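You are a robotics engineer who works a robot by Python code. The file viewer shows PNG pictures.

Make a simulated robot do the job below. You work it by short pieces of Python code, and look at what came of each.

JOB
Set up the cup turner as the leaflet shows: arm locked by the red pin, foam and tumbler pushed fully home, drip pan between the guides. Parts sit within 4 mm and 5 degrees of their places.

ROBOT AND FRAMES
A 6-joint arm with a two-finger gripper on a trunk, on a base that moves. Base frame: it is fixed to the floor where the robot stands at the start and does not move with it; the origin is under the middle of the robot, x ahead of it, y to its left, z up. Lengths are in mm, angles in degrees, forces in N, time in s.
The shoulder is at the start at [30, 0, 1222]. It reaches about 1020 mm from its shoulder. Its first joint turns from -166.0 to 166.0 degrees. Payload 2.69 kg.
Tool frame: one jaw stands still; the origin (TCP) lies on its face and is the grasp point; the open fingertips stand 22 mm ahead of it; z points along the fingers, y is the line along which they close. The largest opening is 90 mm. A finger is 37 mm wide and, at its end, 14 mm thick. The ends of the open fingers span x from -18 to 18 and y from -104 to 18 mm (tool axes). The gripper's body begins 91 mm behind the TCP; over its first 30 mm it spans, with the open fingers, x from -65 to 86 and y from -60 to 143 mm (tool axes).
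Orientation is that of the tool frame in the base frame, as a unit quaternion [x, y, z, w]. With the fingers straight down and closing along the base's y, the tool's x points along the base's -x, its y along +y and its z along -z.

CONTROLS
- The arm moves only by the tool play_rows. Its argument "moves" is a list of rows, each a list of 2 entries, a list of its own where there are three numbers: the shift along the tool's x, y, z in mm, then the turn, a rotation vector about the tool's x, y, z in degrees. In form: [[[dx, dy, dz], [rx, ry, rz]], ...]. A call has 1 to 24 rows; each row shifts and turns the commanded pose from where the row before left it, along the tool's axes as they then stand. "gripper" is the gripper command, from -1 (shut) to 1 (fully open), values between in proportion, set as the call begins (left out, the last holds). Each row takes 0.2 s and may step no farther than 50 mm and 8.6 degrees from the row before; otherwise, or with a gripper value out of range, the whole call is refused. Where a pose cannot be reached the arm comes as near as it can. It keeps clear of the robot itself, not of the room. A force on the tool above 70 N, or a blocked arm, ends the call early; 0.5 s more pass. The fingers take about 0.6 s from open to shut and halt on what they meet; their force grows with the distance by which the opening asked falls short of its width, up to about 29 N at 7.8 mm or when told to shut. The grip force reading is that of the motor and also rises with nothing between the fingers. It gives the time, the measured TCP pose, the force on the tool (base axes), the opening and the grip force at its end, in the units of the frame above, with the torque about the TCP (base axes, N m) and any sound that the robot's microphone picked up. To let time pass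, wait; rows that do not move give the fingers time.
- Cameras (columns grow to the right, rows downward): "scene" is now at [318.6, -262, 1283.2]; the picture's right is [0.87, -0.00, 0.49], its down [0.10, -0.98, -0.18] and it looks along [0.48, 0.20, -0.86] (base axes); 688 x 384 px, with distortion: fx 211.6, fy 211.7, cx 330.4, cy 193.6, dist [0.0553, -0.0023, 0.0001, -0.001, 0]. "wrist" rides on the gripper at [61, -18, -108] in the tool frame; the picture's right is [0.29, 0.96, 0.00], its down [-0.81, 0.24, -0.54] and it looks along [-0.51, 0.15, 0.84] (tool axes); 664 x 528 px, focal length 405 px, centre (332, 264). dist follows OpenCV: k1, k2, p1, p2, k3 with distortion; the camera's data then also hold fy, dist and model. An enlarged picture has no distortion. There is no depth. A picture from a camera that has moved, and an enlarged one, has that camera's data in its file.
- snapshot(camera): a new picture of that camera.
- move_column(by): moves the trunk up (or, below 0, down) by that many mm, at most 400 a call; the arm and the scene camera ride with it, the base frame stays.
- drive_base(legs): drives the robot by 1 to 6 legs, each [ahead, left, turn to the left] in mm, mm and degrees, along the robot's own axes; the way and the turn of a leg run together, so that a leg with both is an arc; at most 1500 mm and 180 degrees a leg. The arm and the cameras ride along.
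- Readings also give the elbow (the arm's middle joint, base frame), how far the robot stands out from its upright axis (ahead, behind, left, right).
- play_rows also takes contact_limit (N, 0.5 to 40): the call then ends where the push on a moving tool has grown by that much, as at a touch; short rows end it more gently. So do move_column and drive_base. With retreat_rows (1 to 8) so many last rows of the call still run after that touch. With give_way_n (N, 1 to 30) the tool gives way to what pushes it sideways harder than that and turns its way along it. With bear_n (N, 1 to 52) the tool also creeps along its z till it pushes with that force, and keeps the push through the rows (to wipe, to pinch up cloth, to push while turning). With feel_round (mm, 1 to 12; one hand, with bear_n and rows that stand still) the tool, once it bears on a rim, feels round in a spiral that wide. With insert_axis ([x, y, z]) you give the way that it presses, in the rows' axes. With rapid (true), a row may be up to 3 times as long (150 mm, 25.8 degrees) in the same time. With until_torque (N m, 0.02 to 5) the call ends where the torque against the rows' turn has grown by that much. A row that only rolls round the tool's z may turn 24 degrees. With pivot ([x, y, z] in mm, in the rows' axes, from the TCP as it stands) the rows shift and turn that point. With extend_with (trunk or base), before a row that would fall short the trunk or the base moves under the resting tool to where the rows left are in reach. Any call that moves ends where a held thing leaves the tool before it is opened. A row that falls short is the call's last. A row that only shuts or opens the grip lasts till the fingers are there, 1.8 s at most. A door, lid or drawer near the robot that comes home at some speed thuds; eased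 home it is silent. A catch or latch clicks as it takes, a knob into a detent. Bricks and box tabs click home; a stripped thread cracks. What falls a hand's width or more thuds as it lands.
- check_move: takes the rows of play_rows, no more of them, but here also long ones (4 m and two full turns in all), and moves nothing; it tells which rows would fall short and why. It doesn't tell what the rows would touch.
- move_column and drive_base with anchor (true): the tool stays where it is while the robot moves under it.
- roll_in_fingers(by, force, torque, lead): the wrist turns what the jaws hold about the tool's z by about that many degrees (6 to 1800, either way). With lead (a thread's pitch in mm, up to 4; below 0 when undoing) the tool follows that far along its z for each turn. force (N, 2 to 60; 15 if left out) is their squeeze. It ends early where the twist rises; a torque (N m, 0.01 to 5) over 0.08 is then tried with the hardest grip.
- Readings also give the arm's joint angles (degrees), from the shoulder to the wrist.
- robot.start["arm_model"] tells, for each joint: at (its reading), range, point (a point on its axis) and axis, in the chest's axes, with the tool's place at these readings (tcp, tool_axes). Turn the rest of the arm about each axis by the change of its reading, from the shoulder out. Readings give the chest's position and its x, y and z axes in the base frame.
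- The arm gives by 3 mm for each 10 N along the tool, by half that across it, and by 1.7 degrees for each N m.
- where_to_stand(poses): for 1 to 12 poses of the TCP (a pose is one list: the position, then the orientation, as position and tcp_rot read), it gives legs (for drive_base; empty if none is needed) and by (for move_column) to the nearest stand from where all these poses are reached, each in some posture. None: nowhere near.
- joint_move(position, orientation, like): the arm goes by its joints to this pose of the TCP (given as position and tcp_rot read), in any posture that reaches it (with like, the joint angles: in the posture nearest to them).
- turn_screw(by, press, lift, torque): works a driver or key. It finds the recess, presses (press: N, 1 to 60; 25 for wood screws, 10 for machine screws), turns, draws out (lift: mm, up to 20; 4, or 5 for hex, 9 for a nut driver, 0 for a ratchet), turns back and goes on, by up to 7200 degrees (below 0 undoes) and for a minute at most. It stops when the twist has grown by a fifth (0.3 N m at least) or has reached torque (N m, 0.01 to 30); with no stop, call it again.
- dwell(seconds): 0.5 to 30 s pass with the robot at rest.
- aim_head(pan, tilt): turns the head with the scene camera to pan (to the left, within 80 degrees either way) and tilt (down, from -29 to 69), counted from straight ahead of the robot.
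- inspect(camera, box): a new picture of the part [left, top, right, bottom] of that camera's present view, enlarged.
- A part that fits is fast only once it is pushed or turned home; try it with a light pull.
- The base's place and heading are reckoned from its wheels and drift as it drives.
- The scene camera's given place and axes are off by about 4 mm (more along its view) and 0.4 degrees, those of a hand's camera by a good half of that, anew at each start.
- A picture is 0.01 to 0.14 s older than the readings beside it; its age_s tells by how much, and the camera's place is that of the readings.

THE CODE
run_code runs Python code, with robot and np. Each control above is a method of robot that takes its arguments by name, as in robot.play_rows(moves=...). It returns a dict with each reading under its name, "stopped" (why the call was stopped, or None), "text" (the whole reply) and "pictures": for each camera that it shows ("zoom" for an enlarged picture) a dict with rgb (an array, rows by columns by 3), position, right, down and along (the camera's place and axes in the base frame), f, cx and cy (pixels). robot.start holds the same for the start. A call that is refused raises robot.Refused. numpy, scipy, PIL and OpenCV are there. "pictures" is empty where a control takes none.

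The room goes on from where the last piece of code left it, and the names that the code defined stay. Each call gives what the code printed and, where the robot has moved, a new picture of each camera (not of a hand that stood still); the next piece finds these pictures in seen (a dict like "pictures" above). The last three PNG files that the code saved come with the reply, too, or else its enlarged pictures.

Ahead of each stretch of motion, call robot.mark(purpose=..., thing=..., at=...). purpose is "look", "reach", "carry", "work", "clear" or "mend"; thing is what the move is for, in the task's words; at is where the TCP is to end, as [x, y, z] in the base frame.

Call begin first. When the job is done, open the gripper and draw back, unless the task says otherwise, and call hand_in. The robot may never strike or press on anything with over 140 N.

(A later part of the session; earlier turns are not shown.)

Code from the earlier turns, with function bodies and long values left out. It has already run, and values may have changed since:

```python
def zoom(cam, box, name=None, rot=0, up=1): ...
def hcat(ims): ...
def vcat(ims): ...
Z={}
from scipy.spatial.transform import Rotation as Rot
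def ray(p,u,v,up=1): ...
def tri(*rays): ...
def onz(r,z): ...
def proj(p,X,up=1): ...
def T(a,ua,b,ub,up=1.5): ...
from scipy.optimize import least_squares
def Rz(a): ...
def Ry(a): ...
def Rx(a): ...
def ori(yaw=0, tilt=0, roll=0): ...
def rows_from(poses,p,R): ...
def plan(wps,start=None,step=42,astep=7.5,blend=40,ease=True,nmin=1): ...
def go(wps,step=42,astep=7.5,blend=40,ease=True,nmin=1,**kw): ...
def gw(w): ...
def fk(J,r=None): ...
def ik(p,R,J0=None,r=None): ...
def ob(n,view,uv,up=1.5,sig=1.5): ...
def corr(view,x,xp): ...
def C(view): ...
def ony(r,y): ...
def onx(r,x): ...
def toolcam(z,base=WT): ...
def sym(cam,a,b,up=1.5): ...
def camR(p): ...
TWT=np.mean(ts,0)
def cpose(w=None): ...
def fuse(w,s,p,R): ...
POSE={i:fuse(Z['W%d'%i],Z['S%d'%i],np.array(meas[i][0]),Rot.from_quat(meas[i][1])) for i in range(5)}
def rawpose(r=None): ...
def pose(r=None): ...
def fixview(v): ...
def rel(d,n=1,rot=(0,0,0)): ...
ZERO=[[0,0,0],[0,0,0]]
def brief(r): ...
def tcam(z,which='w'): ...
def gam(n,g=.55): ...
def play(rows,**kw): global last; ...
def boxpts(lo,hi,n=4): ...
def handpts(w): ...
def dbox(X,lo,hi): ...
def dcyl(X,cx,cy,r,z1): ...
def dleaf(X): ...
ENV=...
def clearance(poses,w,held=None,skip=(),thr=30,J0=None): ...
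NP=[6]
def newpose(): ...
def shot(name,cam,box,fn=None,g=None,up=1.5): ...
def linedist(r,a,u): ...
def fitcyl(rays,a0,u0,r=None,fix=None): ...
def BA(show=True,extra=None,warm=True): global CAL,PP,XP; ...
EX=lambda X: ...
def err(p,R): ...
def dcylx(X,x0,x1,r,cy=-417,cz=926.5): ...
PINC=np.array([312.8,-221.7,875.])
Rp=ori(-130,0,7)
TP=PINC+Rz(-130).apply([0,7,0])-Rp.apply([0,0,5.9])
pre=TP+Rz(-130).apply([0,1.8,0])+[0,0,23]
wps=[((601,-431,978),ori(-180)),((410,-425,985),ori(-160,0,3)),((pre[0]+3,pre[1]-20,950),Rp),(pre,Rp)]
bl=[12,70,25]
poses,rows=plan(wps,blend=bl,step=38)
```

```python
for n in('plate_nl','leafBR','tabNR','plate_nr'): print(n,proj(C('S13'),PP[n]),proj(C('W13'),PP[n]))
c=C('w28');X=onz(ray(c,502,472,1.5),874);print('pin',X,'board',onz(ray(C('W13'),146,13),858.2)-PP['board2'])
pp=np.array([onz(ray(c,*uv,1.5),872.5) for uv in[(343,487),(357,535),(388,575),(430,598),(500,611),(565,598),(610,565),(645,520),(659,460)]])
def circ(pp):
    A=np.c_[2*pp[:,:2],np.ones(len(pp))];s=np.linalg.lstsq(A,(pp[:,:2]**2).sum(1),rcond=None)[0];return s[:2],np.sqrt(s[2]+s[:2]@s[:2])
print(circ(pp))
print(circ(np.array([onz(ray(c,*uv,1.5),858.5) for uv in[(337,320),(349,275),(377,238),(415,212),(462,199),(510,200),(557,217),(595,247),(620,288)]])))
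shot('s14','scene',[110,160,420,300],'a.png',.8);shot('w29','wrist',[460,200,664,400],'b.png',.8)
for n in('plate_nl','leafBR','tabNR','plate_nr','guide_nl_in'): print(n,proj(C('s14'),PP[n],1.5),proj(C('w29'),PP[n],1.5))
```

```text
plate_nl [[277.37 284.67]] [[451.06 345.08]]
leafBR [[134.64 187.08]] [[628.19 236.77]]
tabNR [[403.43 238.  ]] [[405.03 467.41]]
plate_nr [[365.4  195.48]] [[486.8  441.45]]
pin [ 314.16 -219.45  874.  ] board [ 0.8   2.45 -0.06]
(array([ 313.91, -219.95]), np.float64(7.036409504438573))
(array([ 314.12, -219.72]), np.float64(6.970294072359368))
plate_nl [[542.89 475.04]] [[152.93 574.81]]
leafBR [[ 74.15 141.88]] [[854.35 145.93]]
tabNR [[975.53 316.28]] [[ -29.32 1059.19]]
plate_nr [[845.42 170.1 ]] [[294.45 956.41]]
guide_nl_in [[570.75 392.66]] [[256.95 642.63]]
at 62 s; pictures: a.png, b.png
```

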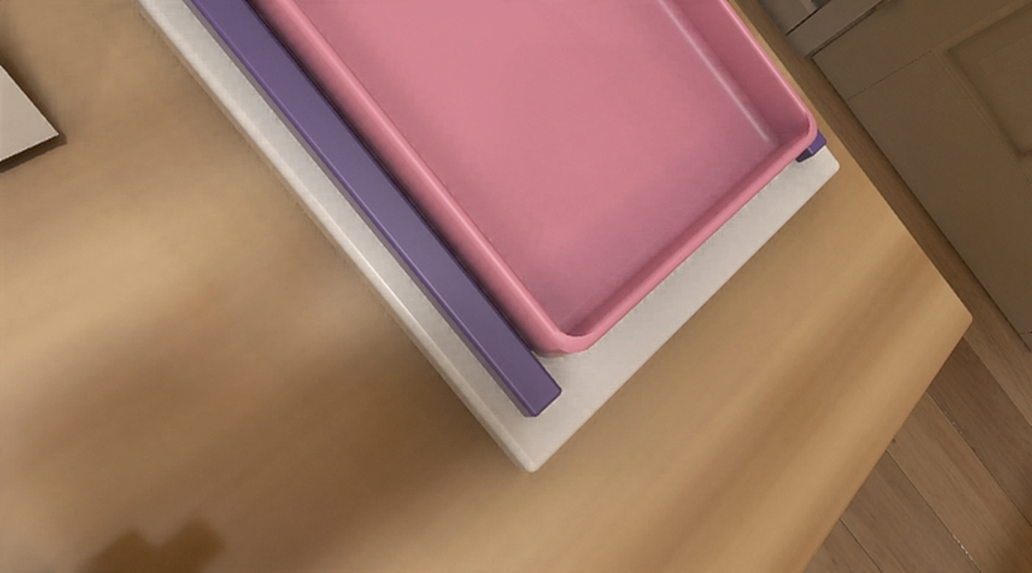

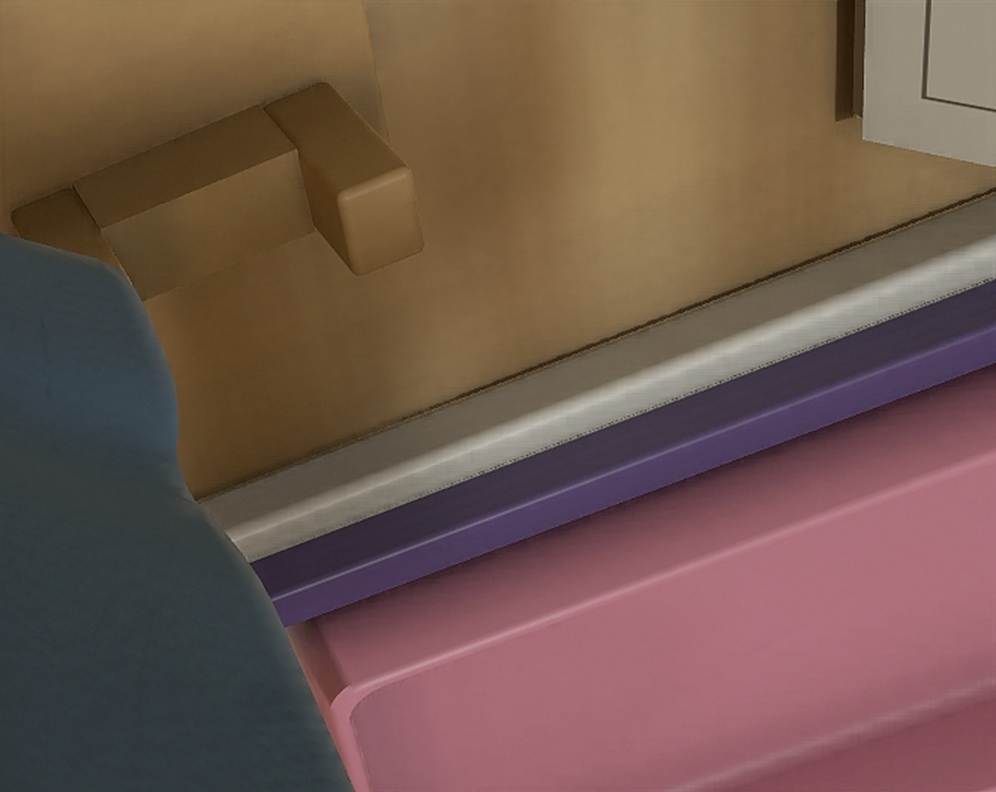

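```python
PINC=np.array([314.0,-219.8,875.])
TP=PINC+Rz(-130).apply([0,7,0])-Rp.apply([0,0,5.9])
t=TP+Rz(-130).apply([0,2.2,0])+[0,0,6]
go([(t,Rp)],step=8,gripper=gw(19));err(t,Rp)
newpose();shot('w30','wrist',[250,150,370,270],'a.png',.7)
```

```text
t 62.9 stop None | p [ 320.5 -228.   887.6] z [0.093, -0.076, -0.993] y [0.763, -0.635, 0.12] | F [0.0, -0.1, 0.0] M [0.02, 0.02, 0.0] w 19.3 g 0.1 | J [38.0, 41.4, 0.0, 138.6, 0.5, -7.2, 91.3] chestz 1221.7 {}
at [ 320.99 -227.24  887.71] err [ 0.49 -1.99  0.85] rot [ 0.19 -0.    0.22]
at 63 s; pictures: scene, wrist, a.png
```

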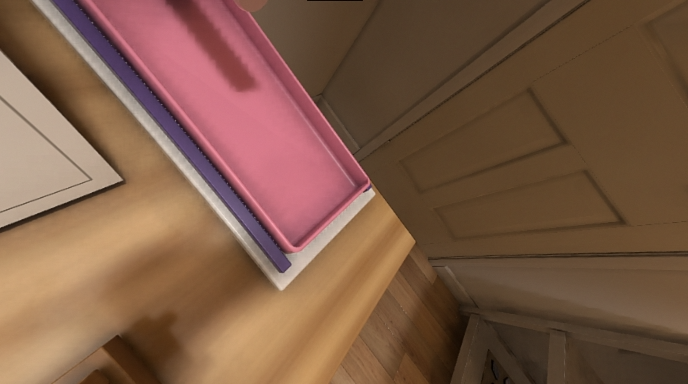

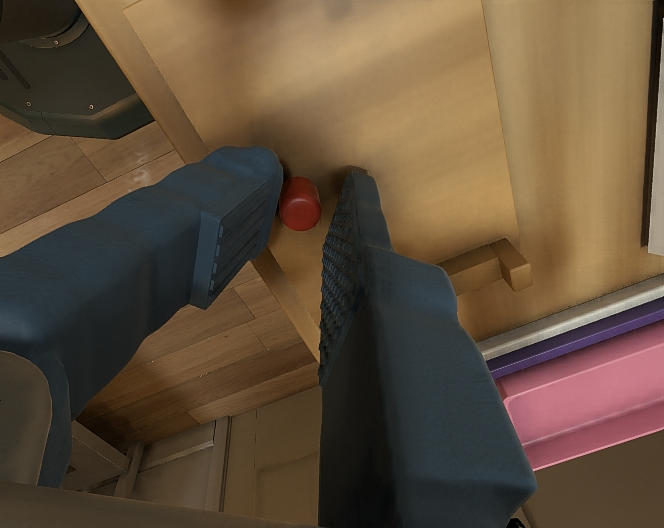

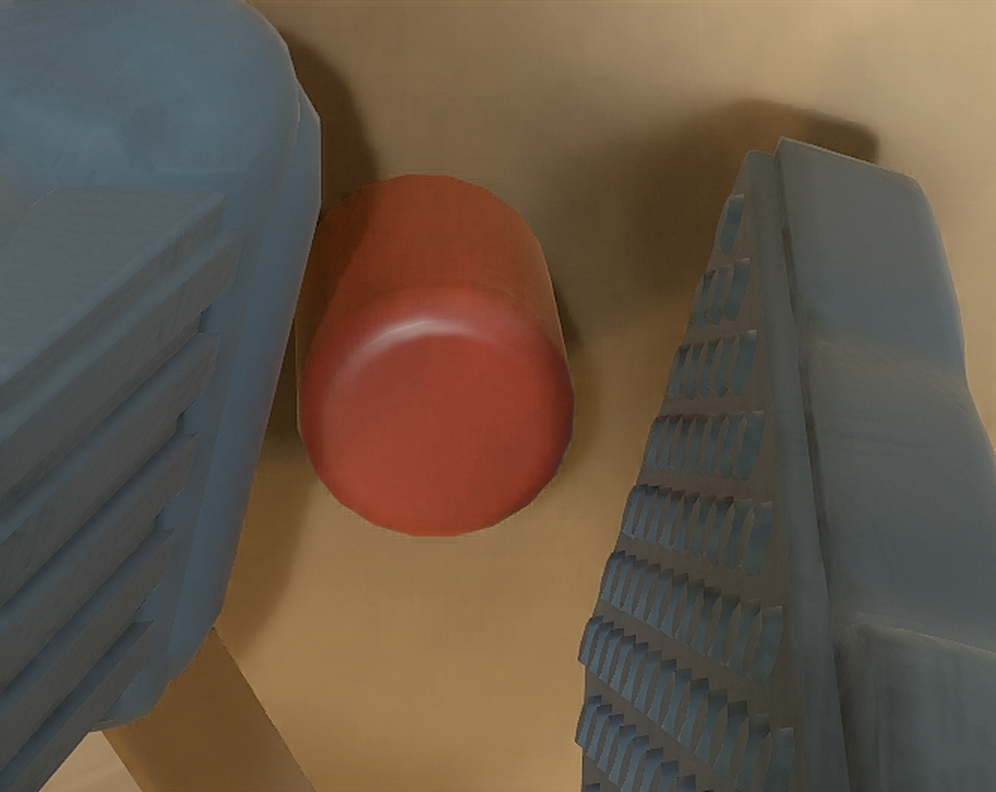

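```python
c=C('w30')
cc,r_=circ(np.array([onz(ray(c,*uv,1.5),872.5) for uv in[(299,425),(312,468),(339,503),(376,526),(436,536),(495,524),(531,498),(560,460),(574,410)]]));print(cc,r_)
print('tip',sym(tcam(Z['w30']),(298,128),(165,640)),sym(tcam(Z['w30']),(320,215),(222,615)))
TP=np.r_[cc,875]+Rz(-130).apply([0,7.3,0])-Rp.apply([0,0,5.9]);d=TP-pose()[0];print(d)
play(rel((d[0],d[1],-2),2)+rel((0,0,-8),8),gripper=gw(16.2),contact_limit=3.5);err(TP,Rp)
newpose();shot('w31','wrist',[250,150,370,270],'a.png',.7)
```

```text
[ 314.34 -220.46] 6.920852703260883
tip (array([ 14.49, -21.14,  11.79]), array([-14.48, -21.74,  11.78])) (array([ 11.24, -19.18,  10.23]), array([-11.24, -19.18,  10.23]))
[-1.6   2.55 -6.85]
t 65.1 stop stopped in row 8: the force on the tool changed by as much as was asked; the commanded pose now lies on the row's line, as far along as the tool got | p [ 320.6 -222.7  883.2] z [0.093, -0.076, -0.993] y [0.763, -0.635, 0.12] | F [0.5, 0.2, 1.4] M [0.0, 0.03, 0.02] w 16.2 g 0.0 | J [37.6, 42.5, 0.0, 138.6, 0.8, -8.0, 91.4] chestz 1221.7 {'stopped in row 8': "the force on the tool changed by as much as was asked; the commanded pose now lies on the row's line, as far along as the tool got"}
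at [ 320.48 -223.39  882.4 ] err [1.1  1.3  1.55] rot [0.18 0.05 0.22]
at 65 s; pictures: scene, wrist, a.png
```

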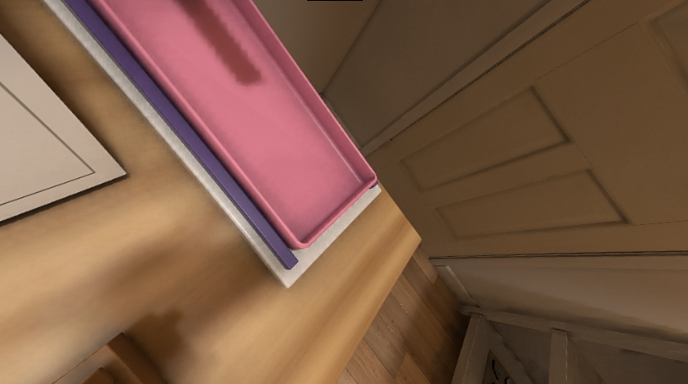

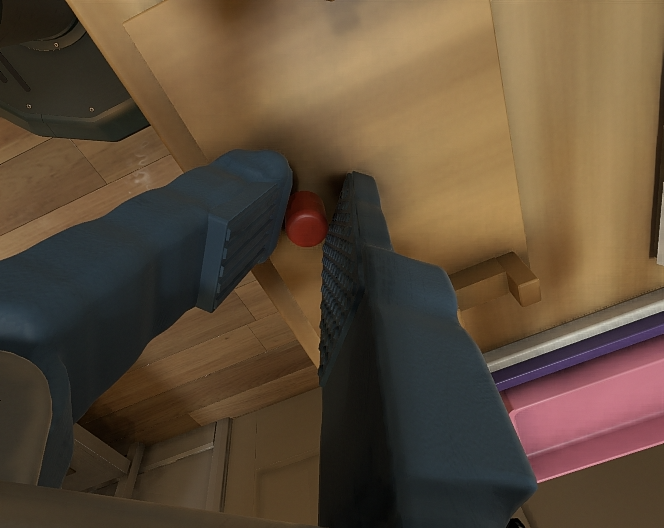

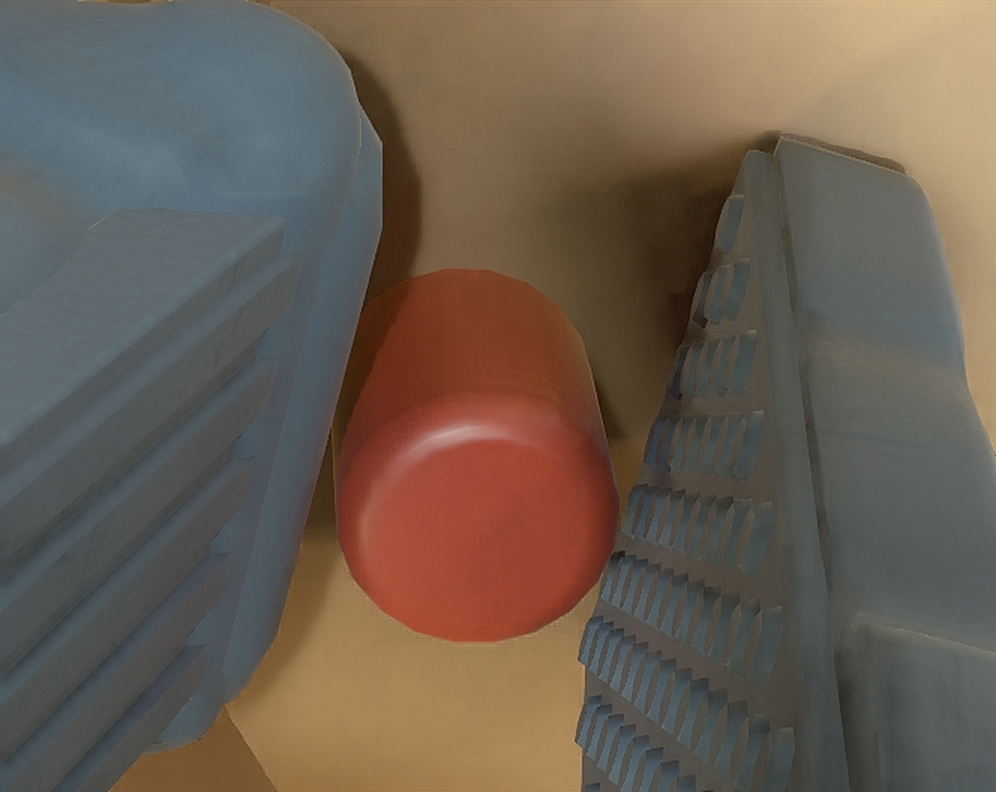

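```python
play(rel((0,0,-1.2),1))
play([ZERO],gripper=gw(9.5))
newpose();shot('w32','wrist',[250,130,370,270],'a.png',.7)
robot.mark(purpose='carry',thing='red pin',at=[664,-422,965])
play(rel((0,0,6),2)+rel((0,0,24),3)+rel((0,0,4),1),contact_limit=10)
newpose();shot('w33','wrist',[250,130,370,270],'b.png',.7)
```

```text
t 65.4 stop None | p [ 320.5 -222.7  883.1] z [0.093, -0.076, -0.993] y [0.763, -0.635, 0.12] | F [0.8, -0.3, 3.6] M [-0.06, -0.04, 0.02] w 16.2 g 0.1 | J [37.6, 42.5, 0.0, 138.6, 0.9, -8.1, 91.4] chestz 1221.7 {}
t 66.0 stop None | p [ 320.5 -222.7  883.1] z [0.095, -0.076, -0.992] y [0.763, -0.635, 0.122] | F [1.1, -0.1, 3.7] M [-0.08, -0.01, 0.0] w 13.1 g 12.7 | J [37.5, 42.5, 0.0, 138.7, 1.4, -8.3, 90.9] chestz 1221.7 {'mean force': [0.68, -0.56, 3.9]}
t 68.3 stop None | p [ 320.8 -223.4  913.8] z [0.093, -0.076, -0.993] y [0.763, -0.635, 0.12] | F [-0.1, 0.7, 0.0] M [0.01, 0.0, 0.01] w 13.1 g 12.7 | J [37.5, 36.7, 0.0, 140.0, 2.1, -3.8, 90.1] chestz 1221.7 {}
at 68 s; pictures: scene, wrist, a.png, b.png
```

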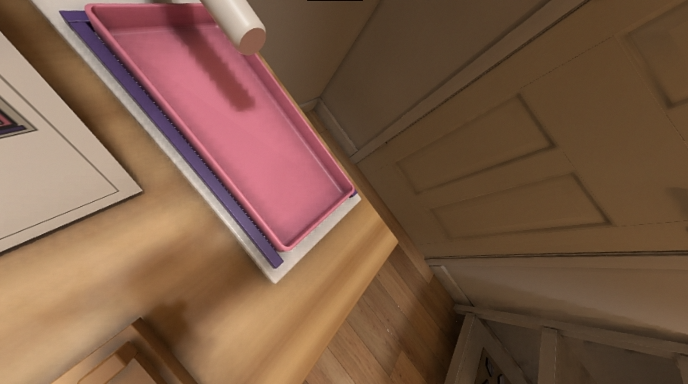

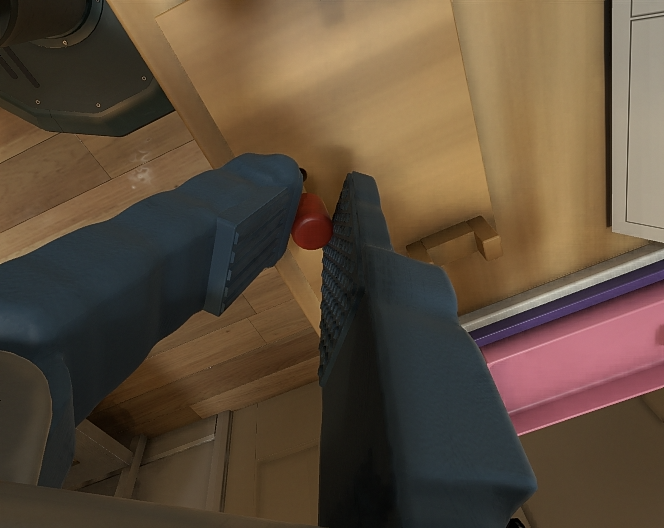

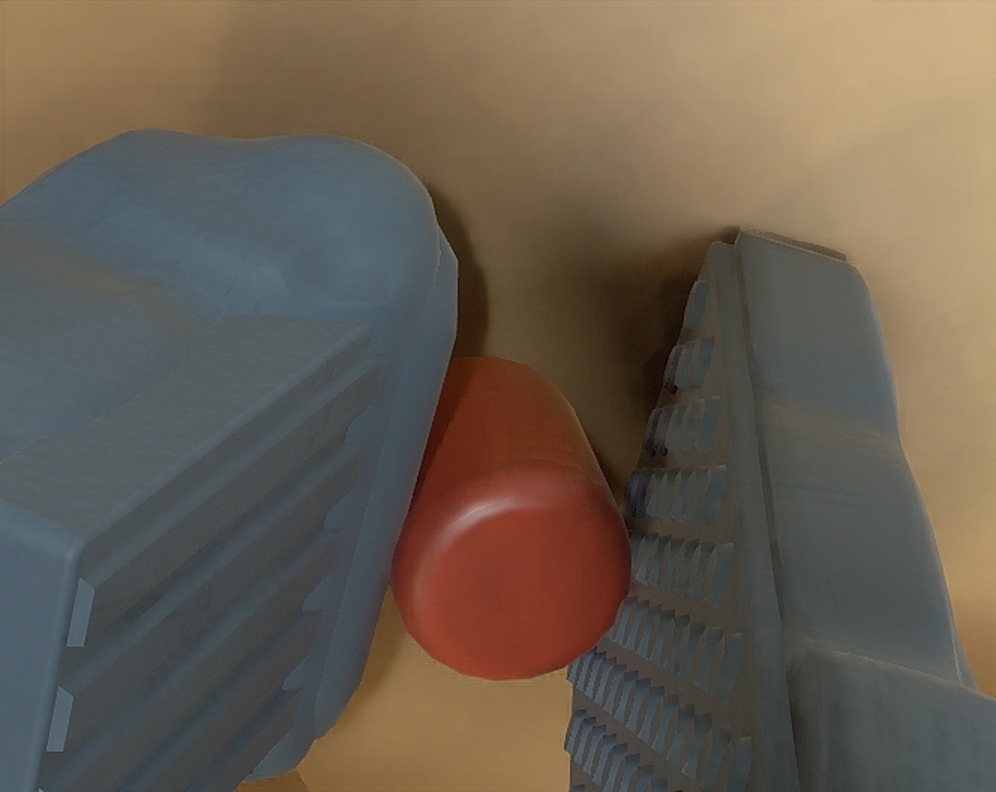

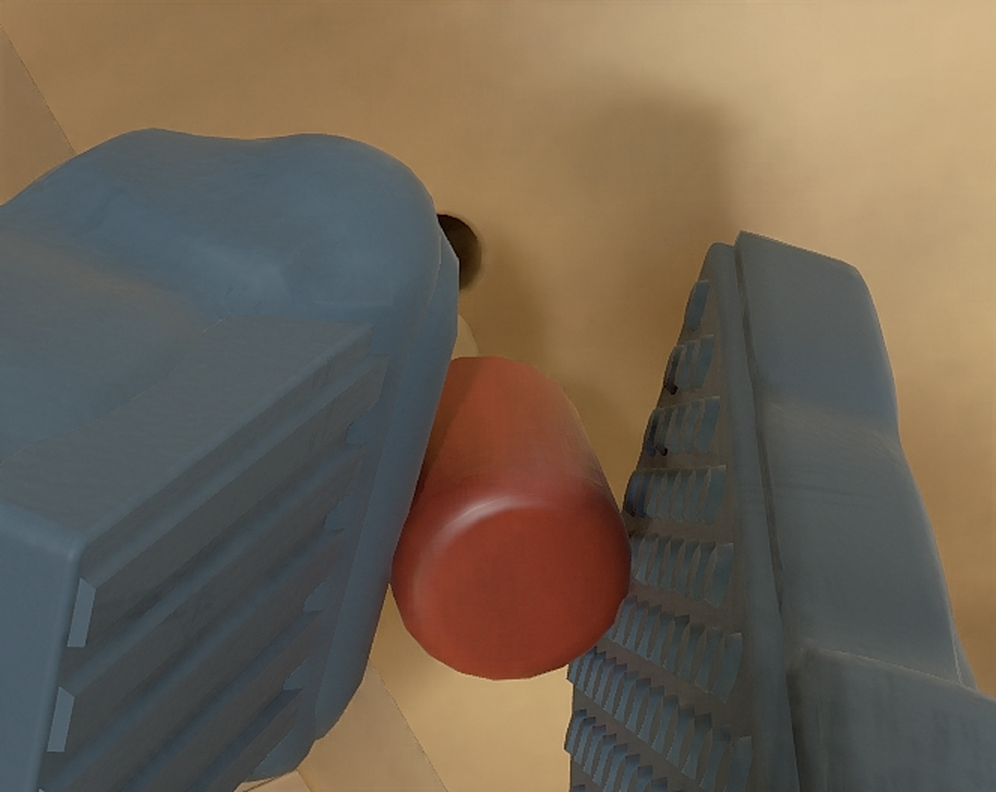

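```python
def onplane(r,c,n): o,d=r;return o+d*((c-o)@n)/(d@n)
def fitpin(c,top,bot,side,ztop,L=14.0,r=7.0):
    def un(x):
        u=np.array([x[2],x[3],1.]);u/=np.linalg.norm(u);return np.array([x[0],x[1],ztop]),u
    def f(x):
        a,u=un(x);b=a+L*u
        return [np.linalg.norm(onplane(ray(c,*uv,1.5),a,u)-a)-r for uv in top]+[np.linalg.norm(onplane(ray(c,*uv,1.5),b,u)-b)-r for uv in bot]+[linedist(ray(c,*uv,1.5),a,u)-r for uv in side]
    s=least_squares(f,[0,-7,0,0]);return un(s.x)+(np.abs(s.fun).max(),)
R=pose()[1];print('down in tool',R.inv().apply([0,0,-1]).round(3).tolist())
for zt in (7.8,8.8):
    a0,u0,e=fitpin(tcam(Z['w31']),[(339,525),(353,570),(380,608),(419,632),(480,642),(541,629),(579,602),(606,566),(620,512)],[(372,303),(405,279),(445,268),(488,269),(530,287),(562,313),(585,350)],[(602,430)],zt)
    a1,u1,e1=fitpin(tcam(Z['w33']),[(393,580),(405,620),(429,651),(462,672),(500,680),(532,679),(565,668),(596,646),(620,615),(632,565)],[(460,357),(497,357),(530,368),(558,390),(579,420)],[(603,480)],zt-.4)
    print(a0,u0.round(3).tolist(),e,'|',a1,u1.round(3).tolist(),e1)
Z['w34'],_=zoom('wrist',[255,140,365,228],'a.png',up=1.5);gam('a.png',.8)
c=tcam(Z['w34'])
for L in (30,32,34): print(L,a1+L*u1,proj(c,a1+L*u1,1.5))
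```

```text
down in tool [-0.002, -0.12, 0.993]
[-0.95 -8.05  7.8 ] [0.007, -0.138, 0.99] 0.1872847161863005 | [-1.4  -5.93  7.4 ] [0.012, -0.241, 0.971] 0.2393634571595502
[-1.64 -7.91  8.8 ] [0.033, -0.146, 0.989] 0.17151662320622307 | [-2.07 -5.79  8.4 ] [0.034, -0.244, 0.969] 0.2550576081291869
30 [ -1.05 -13.11  37.47] [[393.56 449.09]]
32 [ -0.98 -13.6   39.41] [[386.01 427.38]]
34 [ -0.91 -14.09  41.35] [[378.6  406.09]]
at 68 s; pictures: a.png
```

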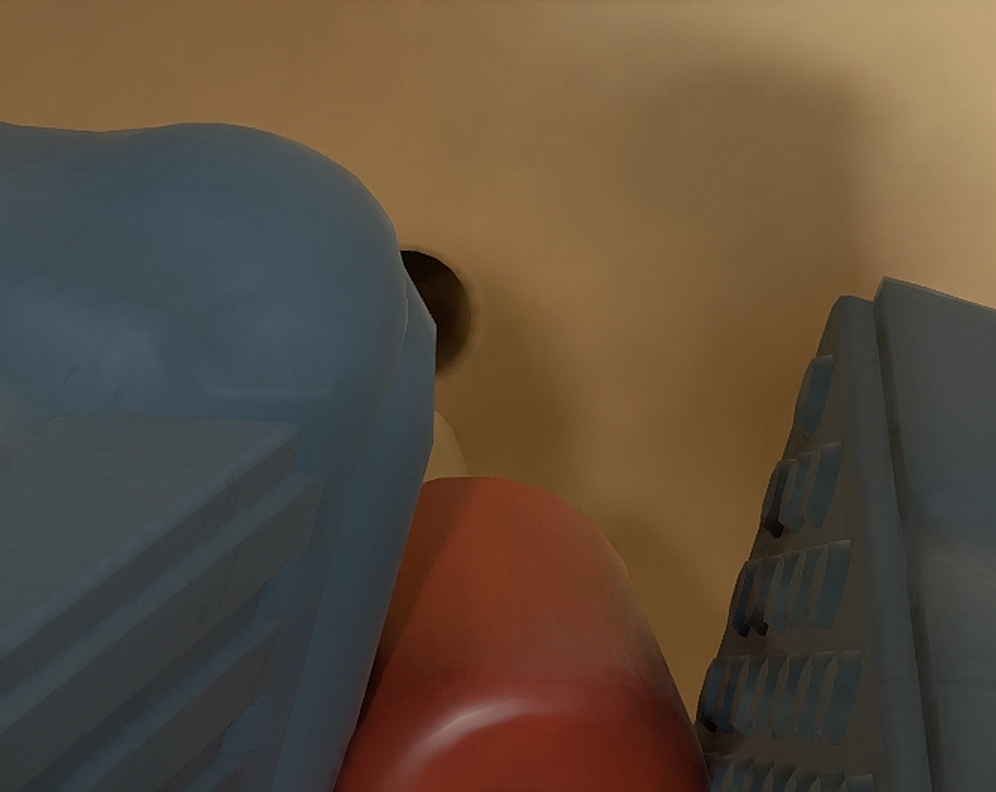

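```python
a1,u1,e1=fitpin(tcam(Z['w33']),[(393,580),(405,620),(429,651),(462,672),(500,680),(532,679),(565,668),(596,646),(620,615),(632,565)],[(460,357),(497,357),(530,368),(558,390),(579,420)],[(603,480)],7.2)
print(a1,u1.round(3).tolist(),[linedist(ray(c,*uv,1.5),a1,u1) for uv in[(468,476),(455,435),(437,411)]])
for uv in[(455,435),(437,411)]:
    o,d=ray(c,*uv,1.5);print(np.linalg.lstsq(np.c_[u1,-d],o-a1,rcond=None)[0])
HOLE=PP['sockhole'].copy()
def pinpose(yaw,h,roll=13.5):
    R=ori(yaw,0,roll);return HOLE+[0,0,h]-R.apply(a1+31*u1),R
ENV['leaf']=dleaf
for yaw in(-180,-160,-120,-105,-95,-85,-25,-15):
    print(yaw);clearance([pinpose(yaw,h) for h in(40,20,5,-17)],13,thr=30,skip=('socket','rod'),J0=[35,60,0,60,0,50,-yaw-35])
```

```text
[-1.27 -5.96  7.2 ] [0.007, -0.24, 0.971] [np.float64(2.7805958033640663), np.float64(2.919367916818701), np.float64(2.589530050941529)]
[ 29.85 157.57]
[ 32.49 159.92]
-180
[((-0.0, 2), ('body', 'leaf')), ((9.0, 2), ('fix', 'motor')), ((9.0, 2), ('mov', 'motor')), ((27.0, 3), ('wrist', 'leaf'))]
Jmin [ 30.14  61.81   0.    54.03 -14.46  53.67 156.53   0.  ] 
Jmax [ 30.14  66.28   0.    54.25 -13.72  58.   157.85   0.  ] 
Jend [ 30.14  66.28   0.    54.04 -14.46  53.67 157.85   0.  ]
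-160
[((1.6, 2), ('fix', 'motor')), ((6.8, 3), ('body', 'leaf')), ((12.1, 3), ('mov', 'motor')), ((20.4, 3), ('wrist', 'leaf')), ((21.0, 0), ('mov', 'leaf'))]
Jmin [ 31.03  59.26   0.    59.29 -11.55  46.87 134.97   0.  ] 
Jmax [ 31.04  63.81   0.    59.49 -10.78  51.35 136.14   0.  ] 
Jend [ 31.03  63.81   0.    59.3  -11.55  46.87 136.14   0.  ]
-120
[((-3.1, 3), ('fix', 'motor')), ((2.8, 3), ('body', 'leaf')), ((23.4, 3), ('mov', 'motor')), ((23.4, 3), ('wcam', 'leaf')), ((23.8, 3), ('wrist', 'leaf')), ((27.7, 0), ('mov', 'leaf')), ((28.7, 3), ('scam', 'wall'))]
Jmin [33.71 57.35  0.   63.24  1.26 41.29 85.37  0.  ] 
Jmax [33.71 61.97  0.   63.43  1.37 45.92 85.52  0.  ] 
Jend [33.71 61.97  0.   63.25  1.37 41.29 85.37  0.  ]
-105
[((-1.0, 3), ('fix', 'motor')), ((5.7, 2), ('wcam', 'leaf')), ((7.4, 3), ('body', 'leaf')), ((15.9, 0), ('scam', 'wall')), ((28.5, 3), ('mov', 'motor'))]
Jmin [34.78 57.75  0.   62.42  6.23 42.66 65.76  0.  ] 
Jmax [34.78 62.35  0.   62.61  6.75 47.25 66.5   0.  ] 
Jend [34.78 62.35  0.   62.43  6.75 42.66 65.76  0.  ]
-95
[((0.7, 2), ('wcam', 'leaf')), ((1.5, 2), ('fix', 'motor')), ((12.1, 0), ('scam', 'wall')), ((21.1, 3), ('body', 'leaf'))]
Jmin [35.44 58.35  0.   61.17  9.06 44.58 53.28  0.  ] 
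Jmax [35.44 62.94  0.   61.37  9.76 49.11 54.31  0.  ] 
Jend [35.44 62.94  0.   61.18  9.76 44.58 53.28  0.  ]
-85
[((1.7, 3), ('fix', 'motor')), ((2.4, 2), ('wcam', 'leaf')), ((12.2, 0), ('scam', 'wall'))]
Jmin [36.03 59.22  0.   59.38 11.32 47.19 41.47  0.  ] 
Jmax [36.03 63.78  0.   59.58 12.11 51.66 42.69  0.  ] 
Jend [36.03 63.78  0.   59.39 12.11 47.19 41.47  0.  ]
-25
[((2.1, 2), ('fix', 'motor')), ((15.1, 3), ('mov', 'motor')), ((20.1, 0), ('scam', 'wall'))]
Jmin [ 37.36  70.17   0.    36.77  13.62  72.2  -17.03   0.  ] 
Jmax [ 37.36  74.44   0.    37.12  13.91  76.35 -15.97   0.  ] 
Jend [ 37.36  74.44   0.    36.79  13.91  72.2  -17.03   0.  ]
-15
[((5.2, 2), ('fix', 'motor')), ((13.1, 3), ('mov', 'motor'))]
Jmin [ 37.17  73.37   0.    30.15  12.66  77.7  -25.52   0.  ] 
Jmax [ 37.18  77.58   0.    30.61  12.83  81.83 -24.58   0.  ] 
Jend [ 37.17  77.58   0.    30.17  12.83  77.7  -25.52   0.  ]
at 68 s; pictures: none, as the robot has not moved
```

```python
print('motor',tri(ray(C('s1'),718,195,1.5),ray(C('w1'),425,610,1.5)),tri(ray(C('s1'),865,160,1.5),ray(C('w1'),400,720,1.5)))
PINH=np.array([a1+L*u1 for L in(14,24,33)])
pf,Rf=pinpose(-10,11)
wps=[((330,-245,975),ori(-125,0,8)),((430,-420,1015),ori(-92,0,11)),((600,-438,1015),ori(-50,0,13.5)),((pf[0]-2,pf[1]-1,1008),Rf),(pf,Rf)]
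bl=[30,70,50,15]
Js=clearance(plan(wps,blend=bl,step=10,astep=3)[0],13,PINH,thr=30)
poses,rows=plan(wps,blend=bl,step=40,astep=8);print(len(rows),robot.check_move(moves=rows[:24])['text'])
print(Js[:16].round(0))
```

```text
motor (array([ 697.51, -380.82,  962.57]), [0.12, 0.12]) (array([ 759.78, -378.15,  963.94]), [0.19, 0.19])
[((8.7, 60), ('fix', 'motor')), ((10.3, 60), ('held', 'socket')), ((13.3, 60), ('mov', 'motor')), ((19.3, 60), ('held', 'rod')), ((20.6, 0), ('held', 'board')), ((27.9, 60), ('held', 'motor'))]
Jmin [  37.04   28.24    0.     26.57 -352.29   -2.84   90.26    0.  ] 
Jmax [ 48.4   77.24   0.   139.42   1.46  83.01 439.59   0.  ] 
Jend [  37.04   77.24    0.     26.57 -347.85   82.57  330.7     0.  ]
20 every row is in reach
[[  38.   36.    0.  139.    1.   -3.   90.    0.]
 [  38.   35.    0.  139.   -1.   -2.   92.    0.]
 [  38.   34.    0.  139.  -58.   -0.  148.    0.]
 [  39.   32.    0.  139. -349.    1.  438.    0.]
 [  39.   31.    0.  139. -352.    3.  440.    0.]
 [  39.   30.    0.  138. -352.    4.  439.    0.]
 [  40.   29.    0.  137. -352.    6.  437.    0.]
 [  40.   28.    0.  136. -351.    7.  434.    0.]
 [  41.   28.    0.  135. -350.    8.  432.    0.]
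 [  42.   28.    0.  134. -349.   10.  429.    0.]
 [  42.   29.    0.  132. -349.   11.  426.    0.]
 [  43.   29.    0.  131. -348.   12.  423.    0.]
 [  44.   29.    0.  129. -347.   13.  420.    0.]
 [  44.   30.    0.  128. -347.   14.  417.    0.]
 [  45.   30.    0.  126. -346.   16.  415.    0.]
 [  45.   31.    0.  125. -346.   17.  413.    0.]]
at 68 s; pictures: scene, wrist
```

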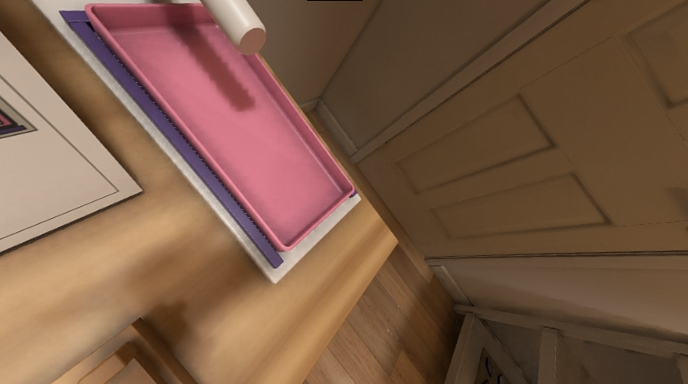

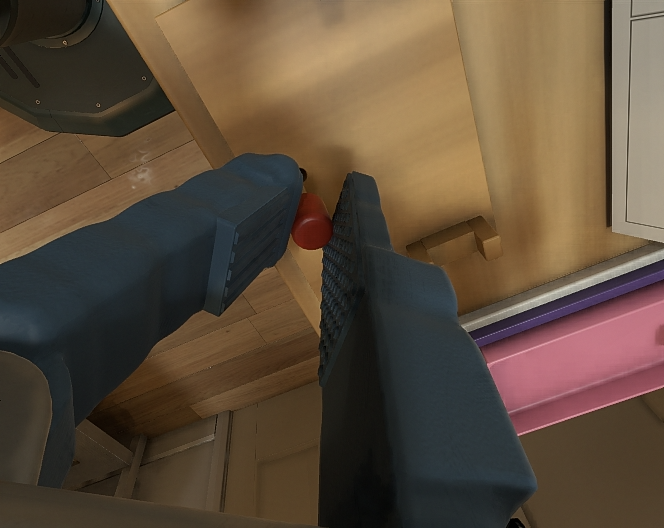

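```python
wps=[((335,-252,978),ori(-129.5,0,6)),((430,-420,1015),ori(-92,0,11)),((600,-438,1015),ori(-50,0,13.5)),((pf[0]-3,pf[1]-1,1008),Rf),(pf+[-1,0,0],Rf)]
Js=clearance(plan(wps,blend=bl,step=10,astep=3)[0],13,PINH,thr=30)
poses,rows=plan(wps,blend=bl,step=38,astep=8);print(len(rows))
robot.mark(purpose='carry',thing='red pin',at=pinpose(-10,-17)[0].round(1).tolist())
play(rows);err(pf,Rf)
newpose();shot('W17','wrist',None);shot('w35','wrist',[240,110,390,290],'a.png',.7)
```

```text
[((9.5, 60), ('fix', 'motor')), ((10.3, 60), ('held', 'socket')), ((14.3, 60), ('mov', 'motor')), ((18.6, 60), ('held', 'rod')), ((20.5, 0), ('held', 'board')), ((28.9, 60), ('held', 'motor'))]
Jmin [ 37.09  28.68   0.    27.44  -2.78  -2.6  -29.44   0.  ] 
Jmax [ 48.3   76.82   0.   139.27  16.36  82.59  94.17   0.  ] 
Jend [ 37.09  76.82   0.    27.44  12.16  82.13 -29.44   0.  ]
20
t 73.9 stop None | p [ 658.7 -413.8  991. ] z [0.038, 0.228, -0.973] y [0.17, 0.958, 0.231] | F [-0.7, -0.6, 0.2] M [-0.03, 0.01, 0.02] w 13.1 g 12.5 | J [37.1, 74.1, 0.0, 32.5, 12.1, 79.5, -29.9] chestz 1221.5 {}
at [ 659.11 -413.65  990.33] err [-1.52 -1.   -0.4 ] rot [-0.18  0.02 -0.07]
at 74 s; pictures: scene, wrist, a.png
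```

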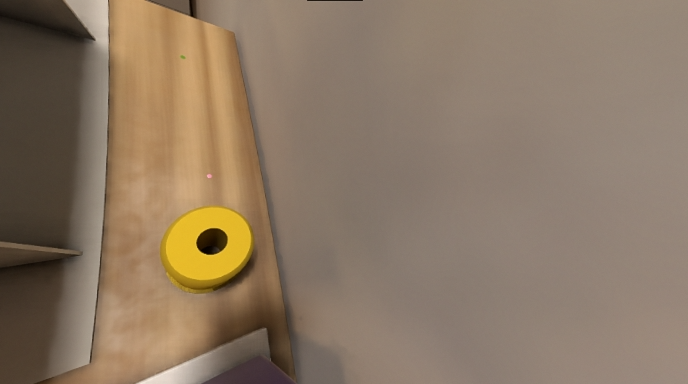

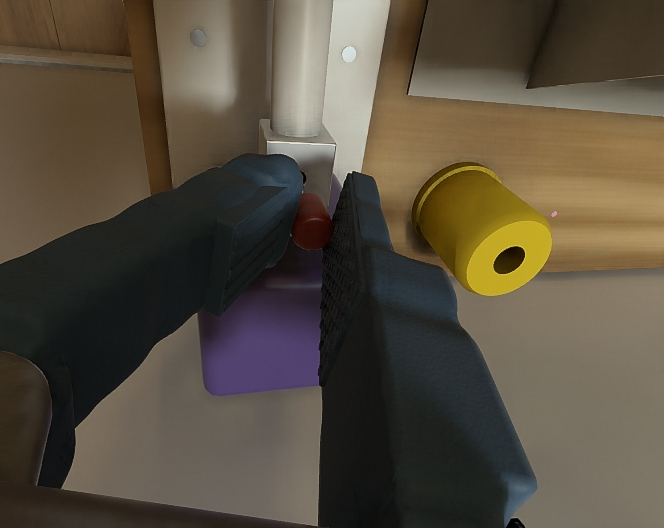

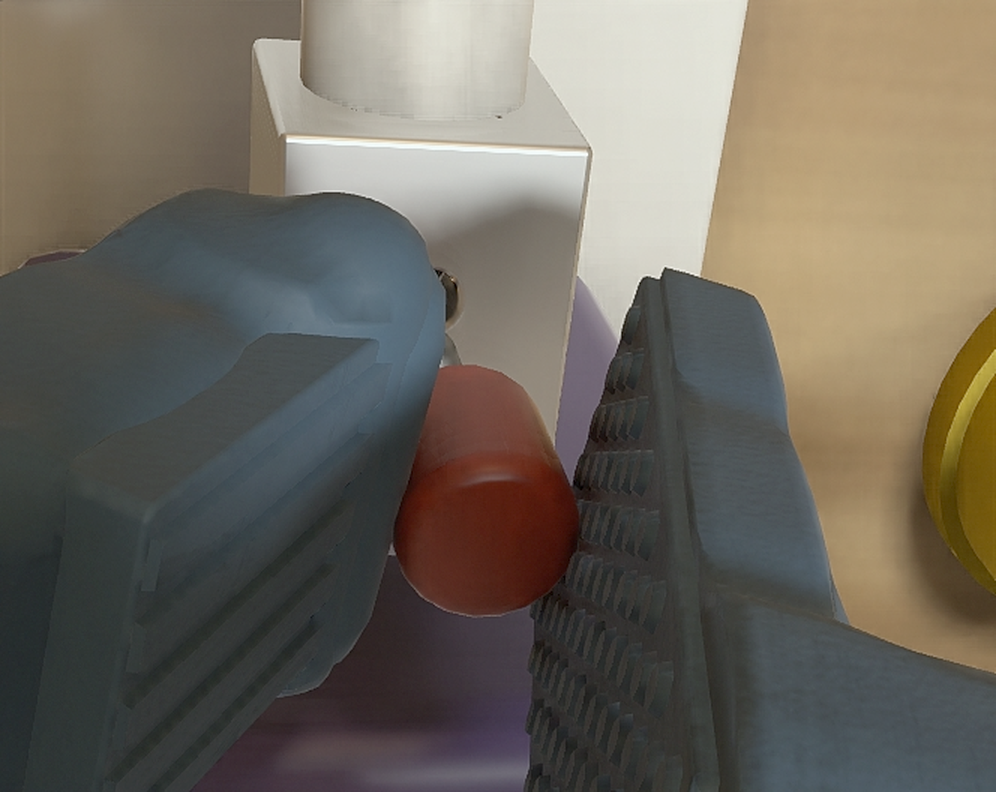

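```python
def localize(obs,srot=.1,st=1.5):
    def f(x):
        r=[]
        for n,v,uv,up,sig in obs:
            q=corr(v,CAL,x);r+=list((proj(q,PP[n],up)[0]-uv)/sig)
        return r+list(x[:3]/st)+list(x[3:]/srot)
    s=least_squares(f,np.zeros(6));print('loc',s.x,'res',s.fun[:-6].round(1));XP[NP[0]]=s.x
    p,R=POSE[NP[0]];dR=Rot.from_rotvec(s.x[3:],degrees=True);cw=p+R.apply(TWT)+s.x[:3]
    return cw-(dR*R).apply(TWT),dR*R
shot('S17','scene',None)
p,R=localize([('sock_ftR','w35',(285,137),1.5,2),('sock_ftL','w35',(589,152),1.5,2),('sock_fbR','w35',(255,41),1.5,2),('dotR','W17',(198,37),1,.7),('dotL','W17',(349,53.5),1,.7)])
tip=p+R.apply(a1+31*u1);print('tip-hole',tip-HOLE,'axis',R.apply(u1).round(3).tolist(),proj(C('w35'),[HOLE,HOLE+[0,3.6,0]],1.5))
shot('w36','wrist',[400,150,570,305],'a.png',.8);shot('s15','scene',[150,165,270,300],'b.png',.8)
```

```text
loc [ 1.38 -0.98  0.03 -0.03 -0.06  0.03] res [-0.5  0.4  0.6 -0.9  0.1  0.2 -0.2  0.7 -0.3  0. ]
tip-hole [-0.03 -2.15 10.7 ] axis [-0.008, -0.009, -1.0] [[426.87 301.57]
 [465.22 302.35]]
at 74 s; pictures: a.png, b.png
```

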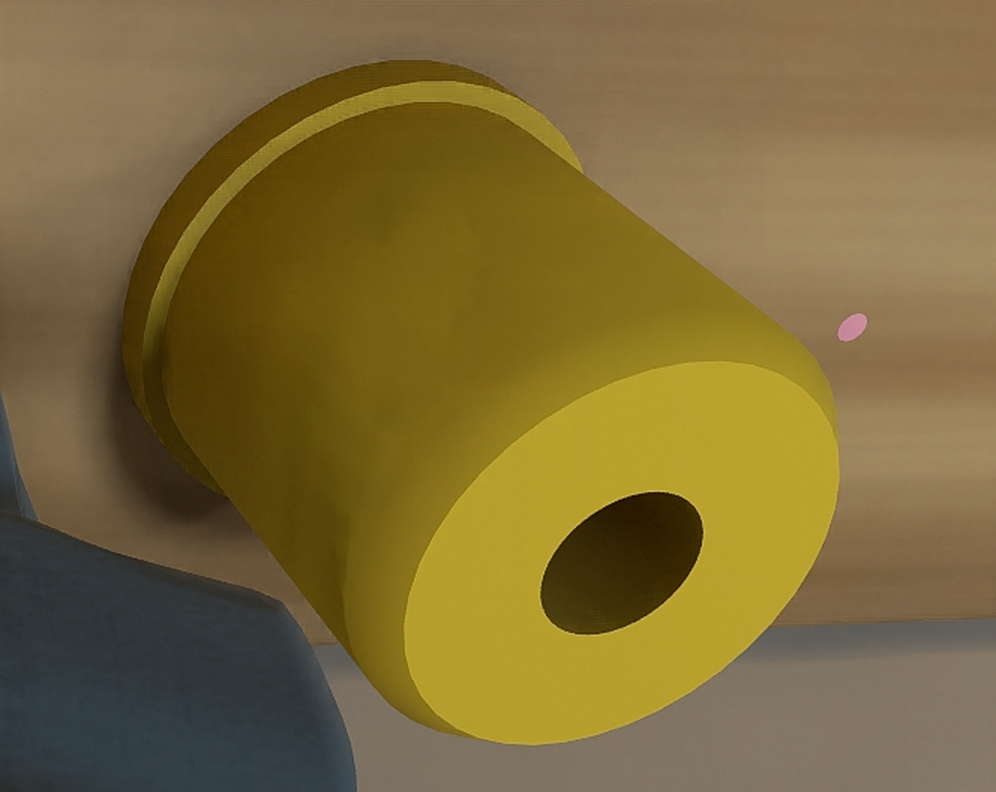

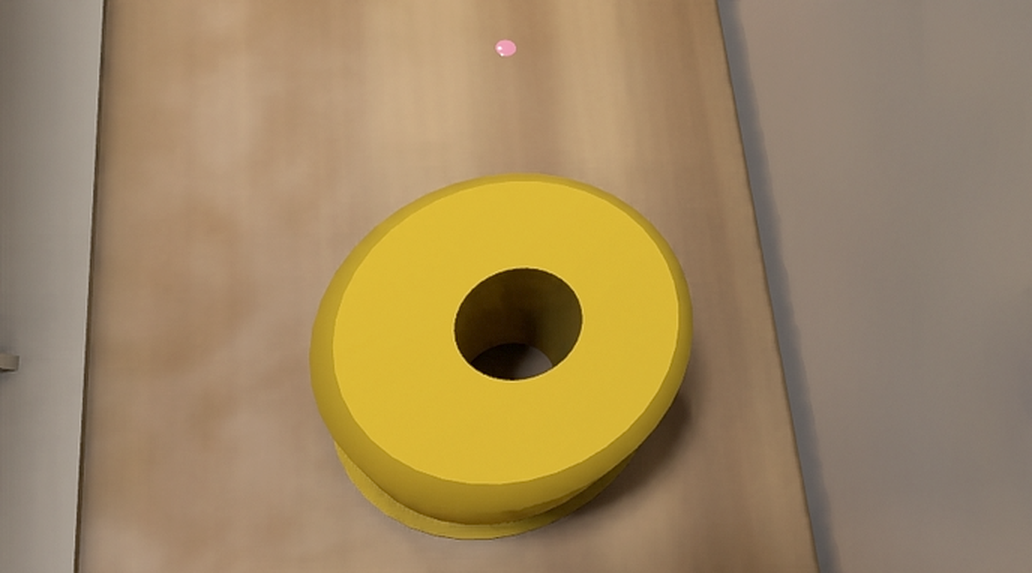

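```python
play(rel((0,2.15,-5.5),2)+[ZERO])
newpose();shot('W18','wrist',None);shot('w37','wrist',[240,110,390,290],'a.png',.7);print(pose()[0])
```

```text
t 74.5 stop None | p [ 659.7 -412.2  984.4] z [0.038, 0.228, -0.973] y [0.17, 0.958, 0.231] | F [-0.4, -0.5, 0.2] M [0.01, -0.02, -0.03] w 13.1 g 12.6 | J [37.0, 74.2, 0.0, 33.2, 12.1, 78.7, -29.9] chestz 1221.4 {}
[ 659.61 -411.62  984.06]
at 75 s; pictures: scene, wrist, a.png
```

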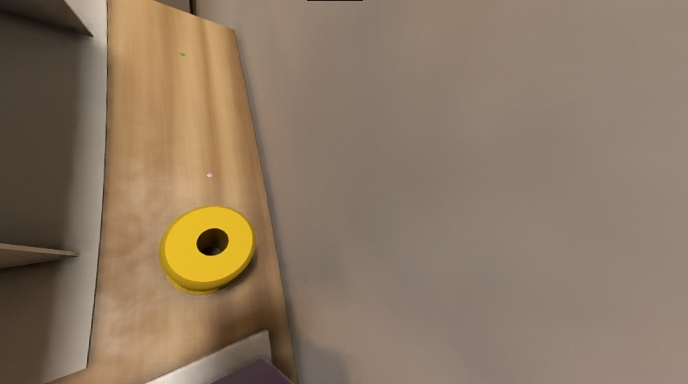

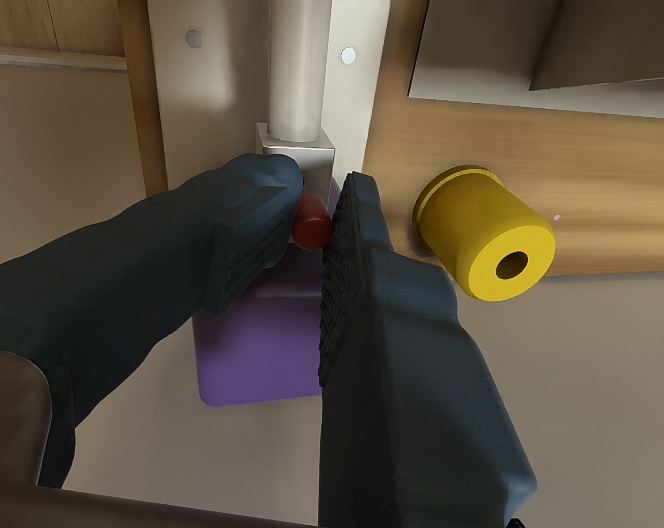

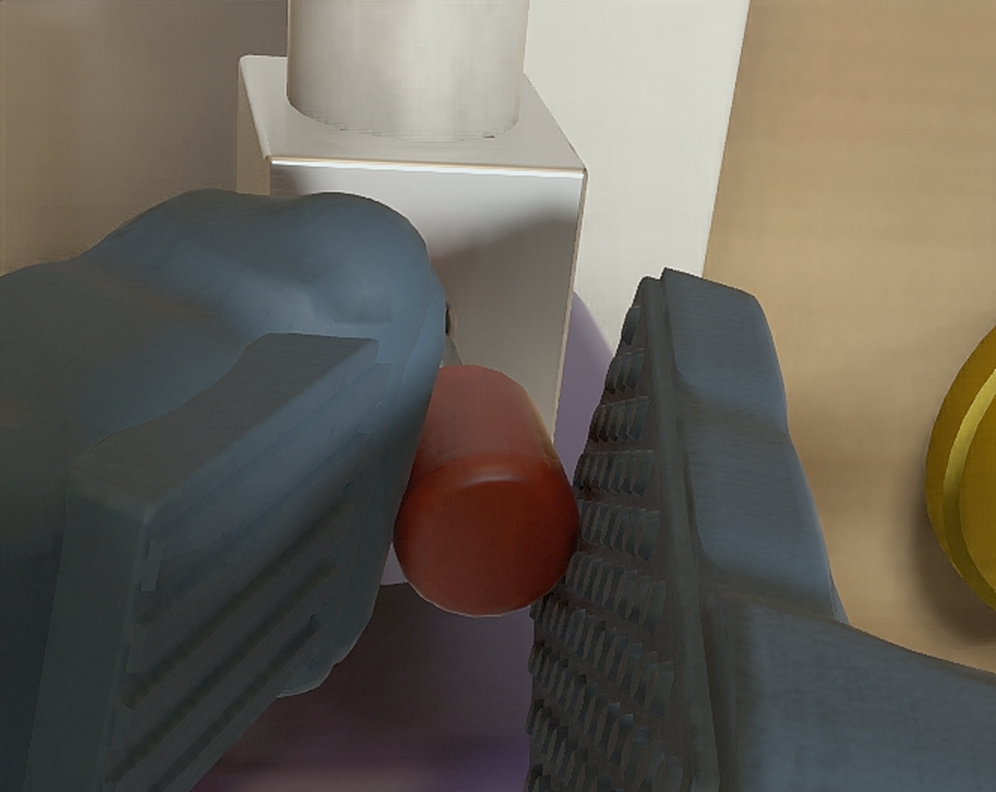

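```python
p,R=localize([('sock_ftR','w37',(270,159),1.5,2),('sock_ftL','w37',(585,172),1.5,2),('sock_fbR','w37',(241,57),1.5,2),('dotR','W18',(193.5,38.5),1,.7),('dotL','W18',(348,55),1,.7)])
d=p+R.apply(a1+31*u1)-HOLE;print(d)
if np.abs(d[:2]).max()<1.5:
    robot.mark(purpose='work',thing='red pin',at=[659.3,-411.6,962.5])
    play(rel((-d[0]-0.15,-d[1],-1),1)+rel((0,0,-5),5)+rel((0,0,-18),12),contact_limit=2.5)
    print(pose()[0],pose()[0]-POSE[NP[0]][0]+d)
    newpose();shot('W19','wrist',None);shot('w38','wrist',[240,110,390,290],'a.png',.7)
```

```text
loc [ 1.1  -1.29  0.52  0.   -0.04  0.01] res [-0.6  0.1  0.3 -0.5  0.   0.4  0.   0.4  0.3 -0.1]
[ 0.1  -0.37  4.91]
t 76.3 stop stopped in row 6: the force on the tool changed by as much as was asked; the commanded pose now lies on the row's line, as far along as the tool got | p [ 660.  -410.9  981. ] z [0.038, 0.228, -0.973] y [0.17, 0.958, 0.231] | F [-0.1, -0.2, 0.6] M [-0.01, 0.01, 0.0] w 13.1 g 12.6 | J [36.9, 74.5, 0.0, 33.1, 12.1, 78.5, -29.9] chestz 1221.5 {'stopped in row 6': "the force on the tool changed by as much as was asked; the commanded pose now lies on the row's line, as far along as the tool got"}
[ 660.35 -411.48  981.67] [ 0.84 -0.24  2.52]
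at 76 s; pictures: scene, wrist, a.png
```

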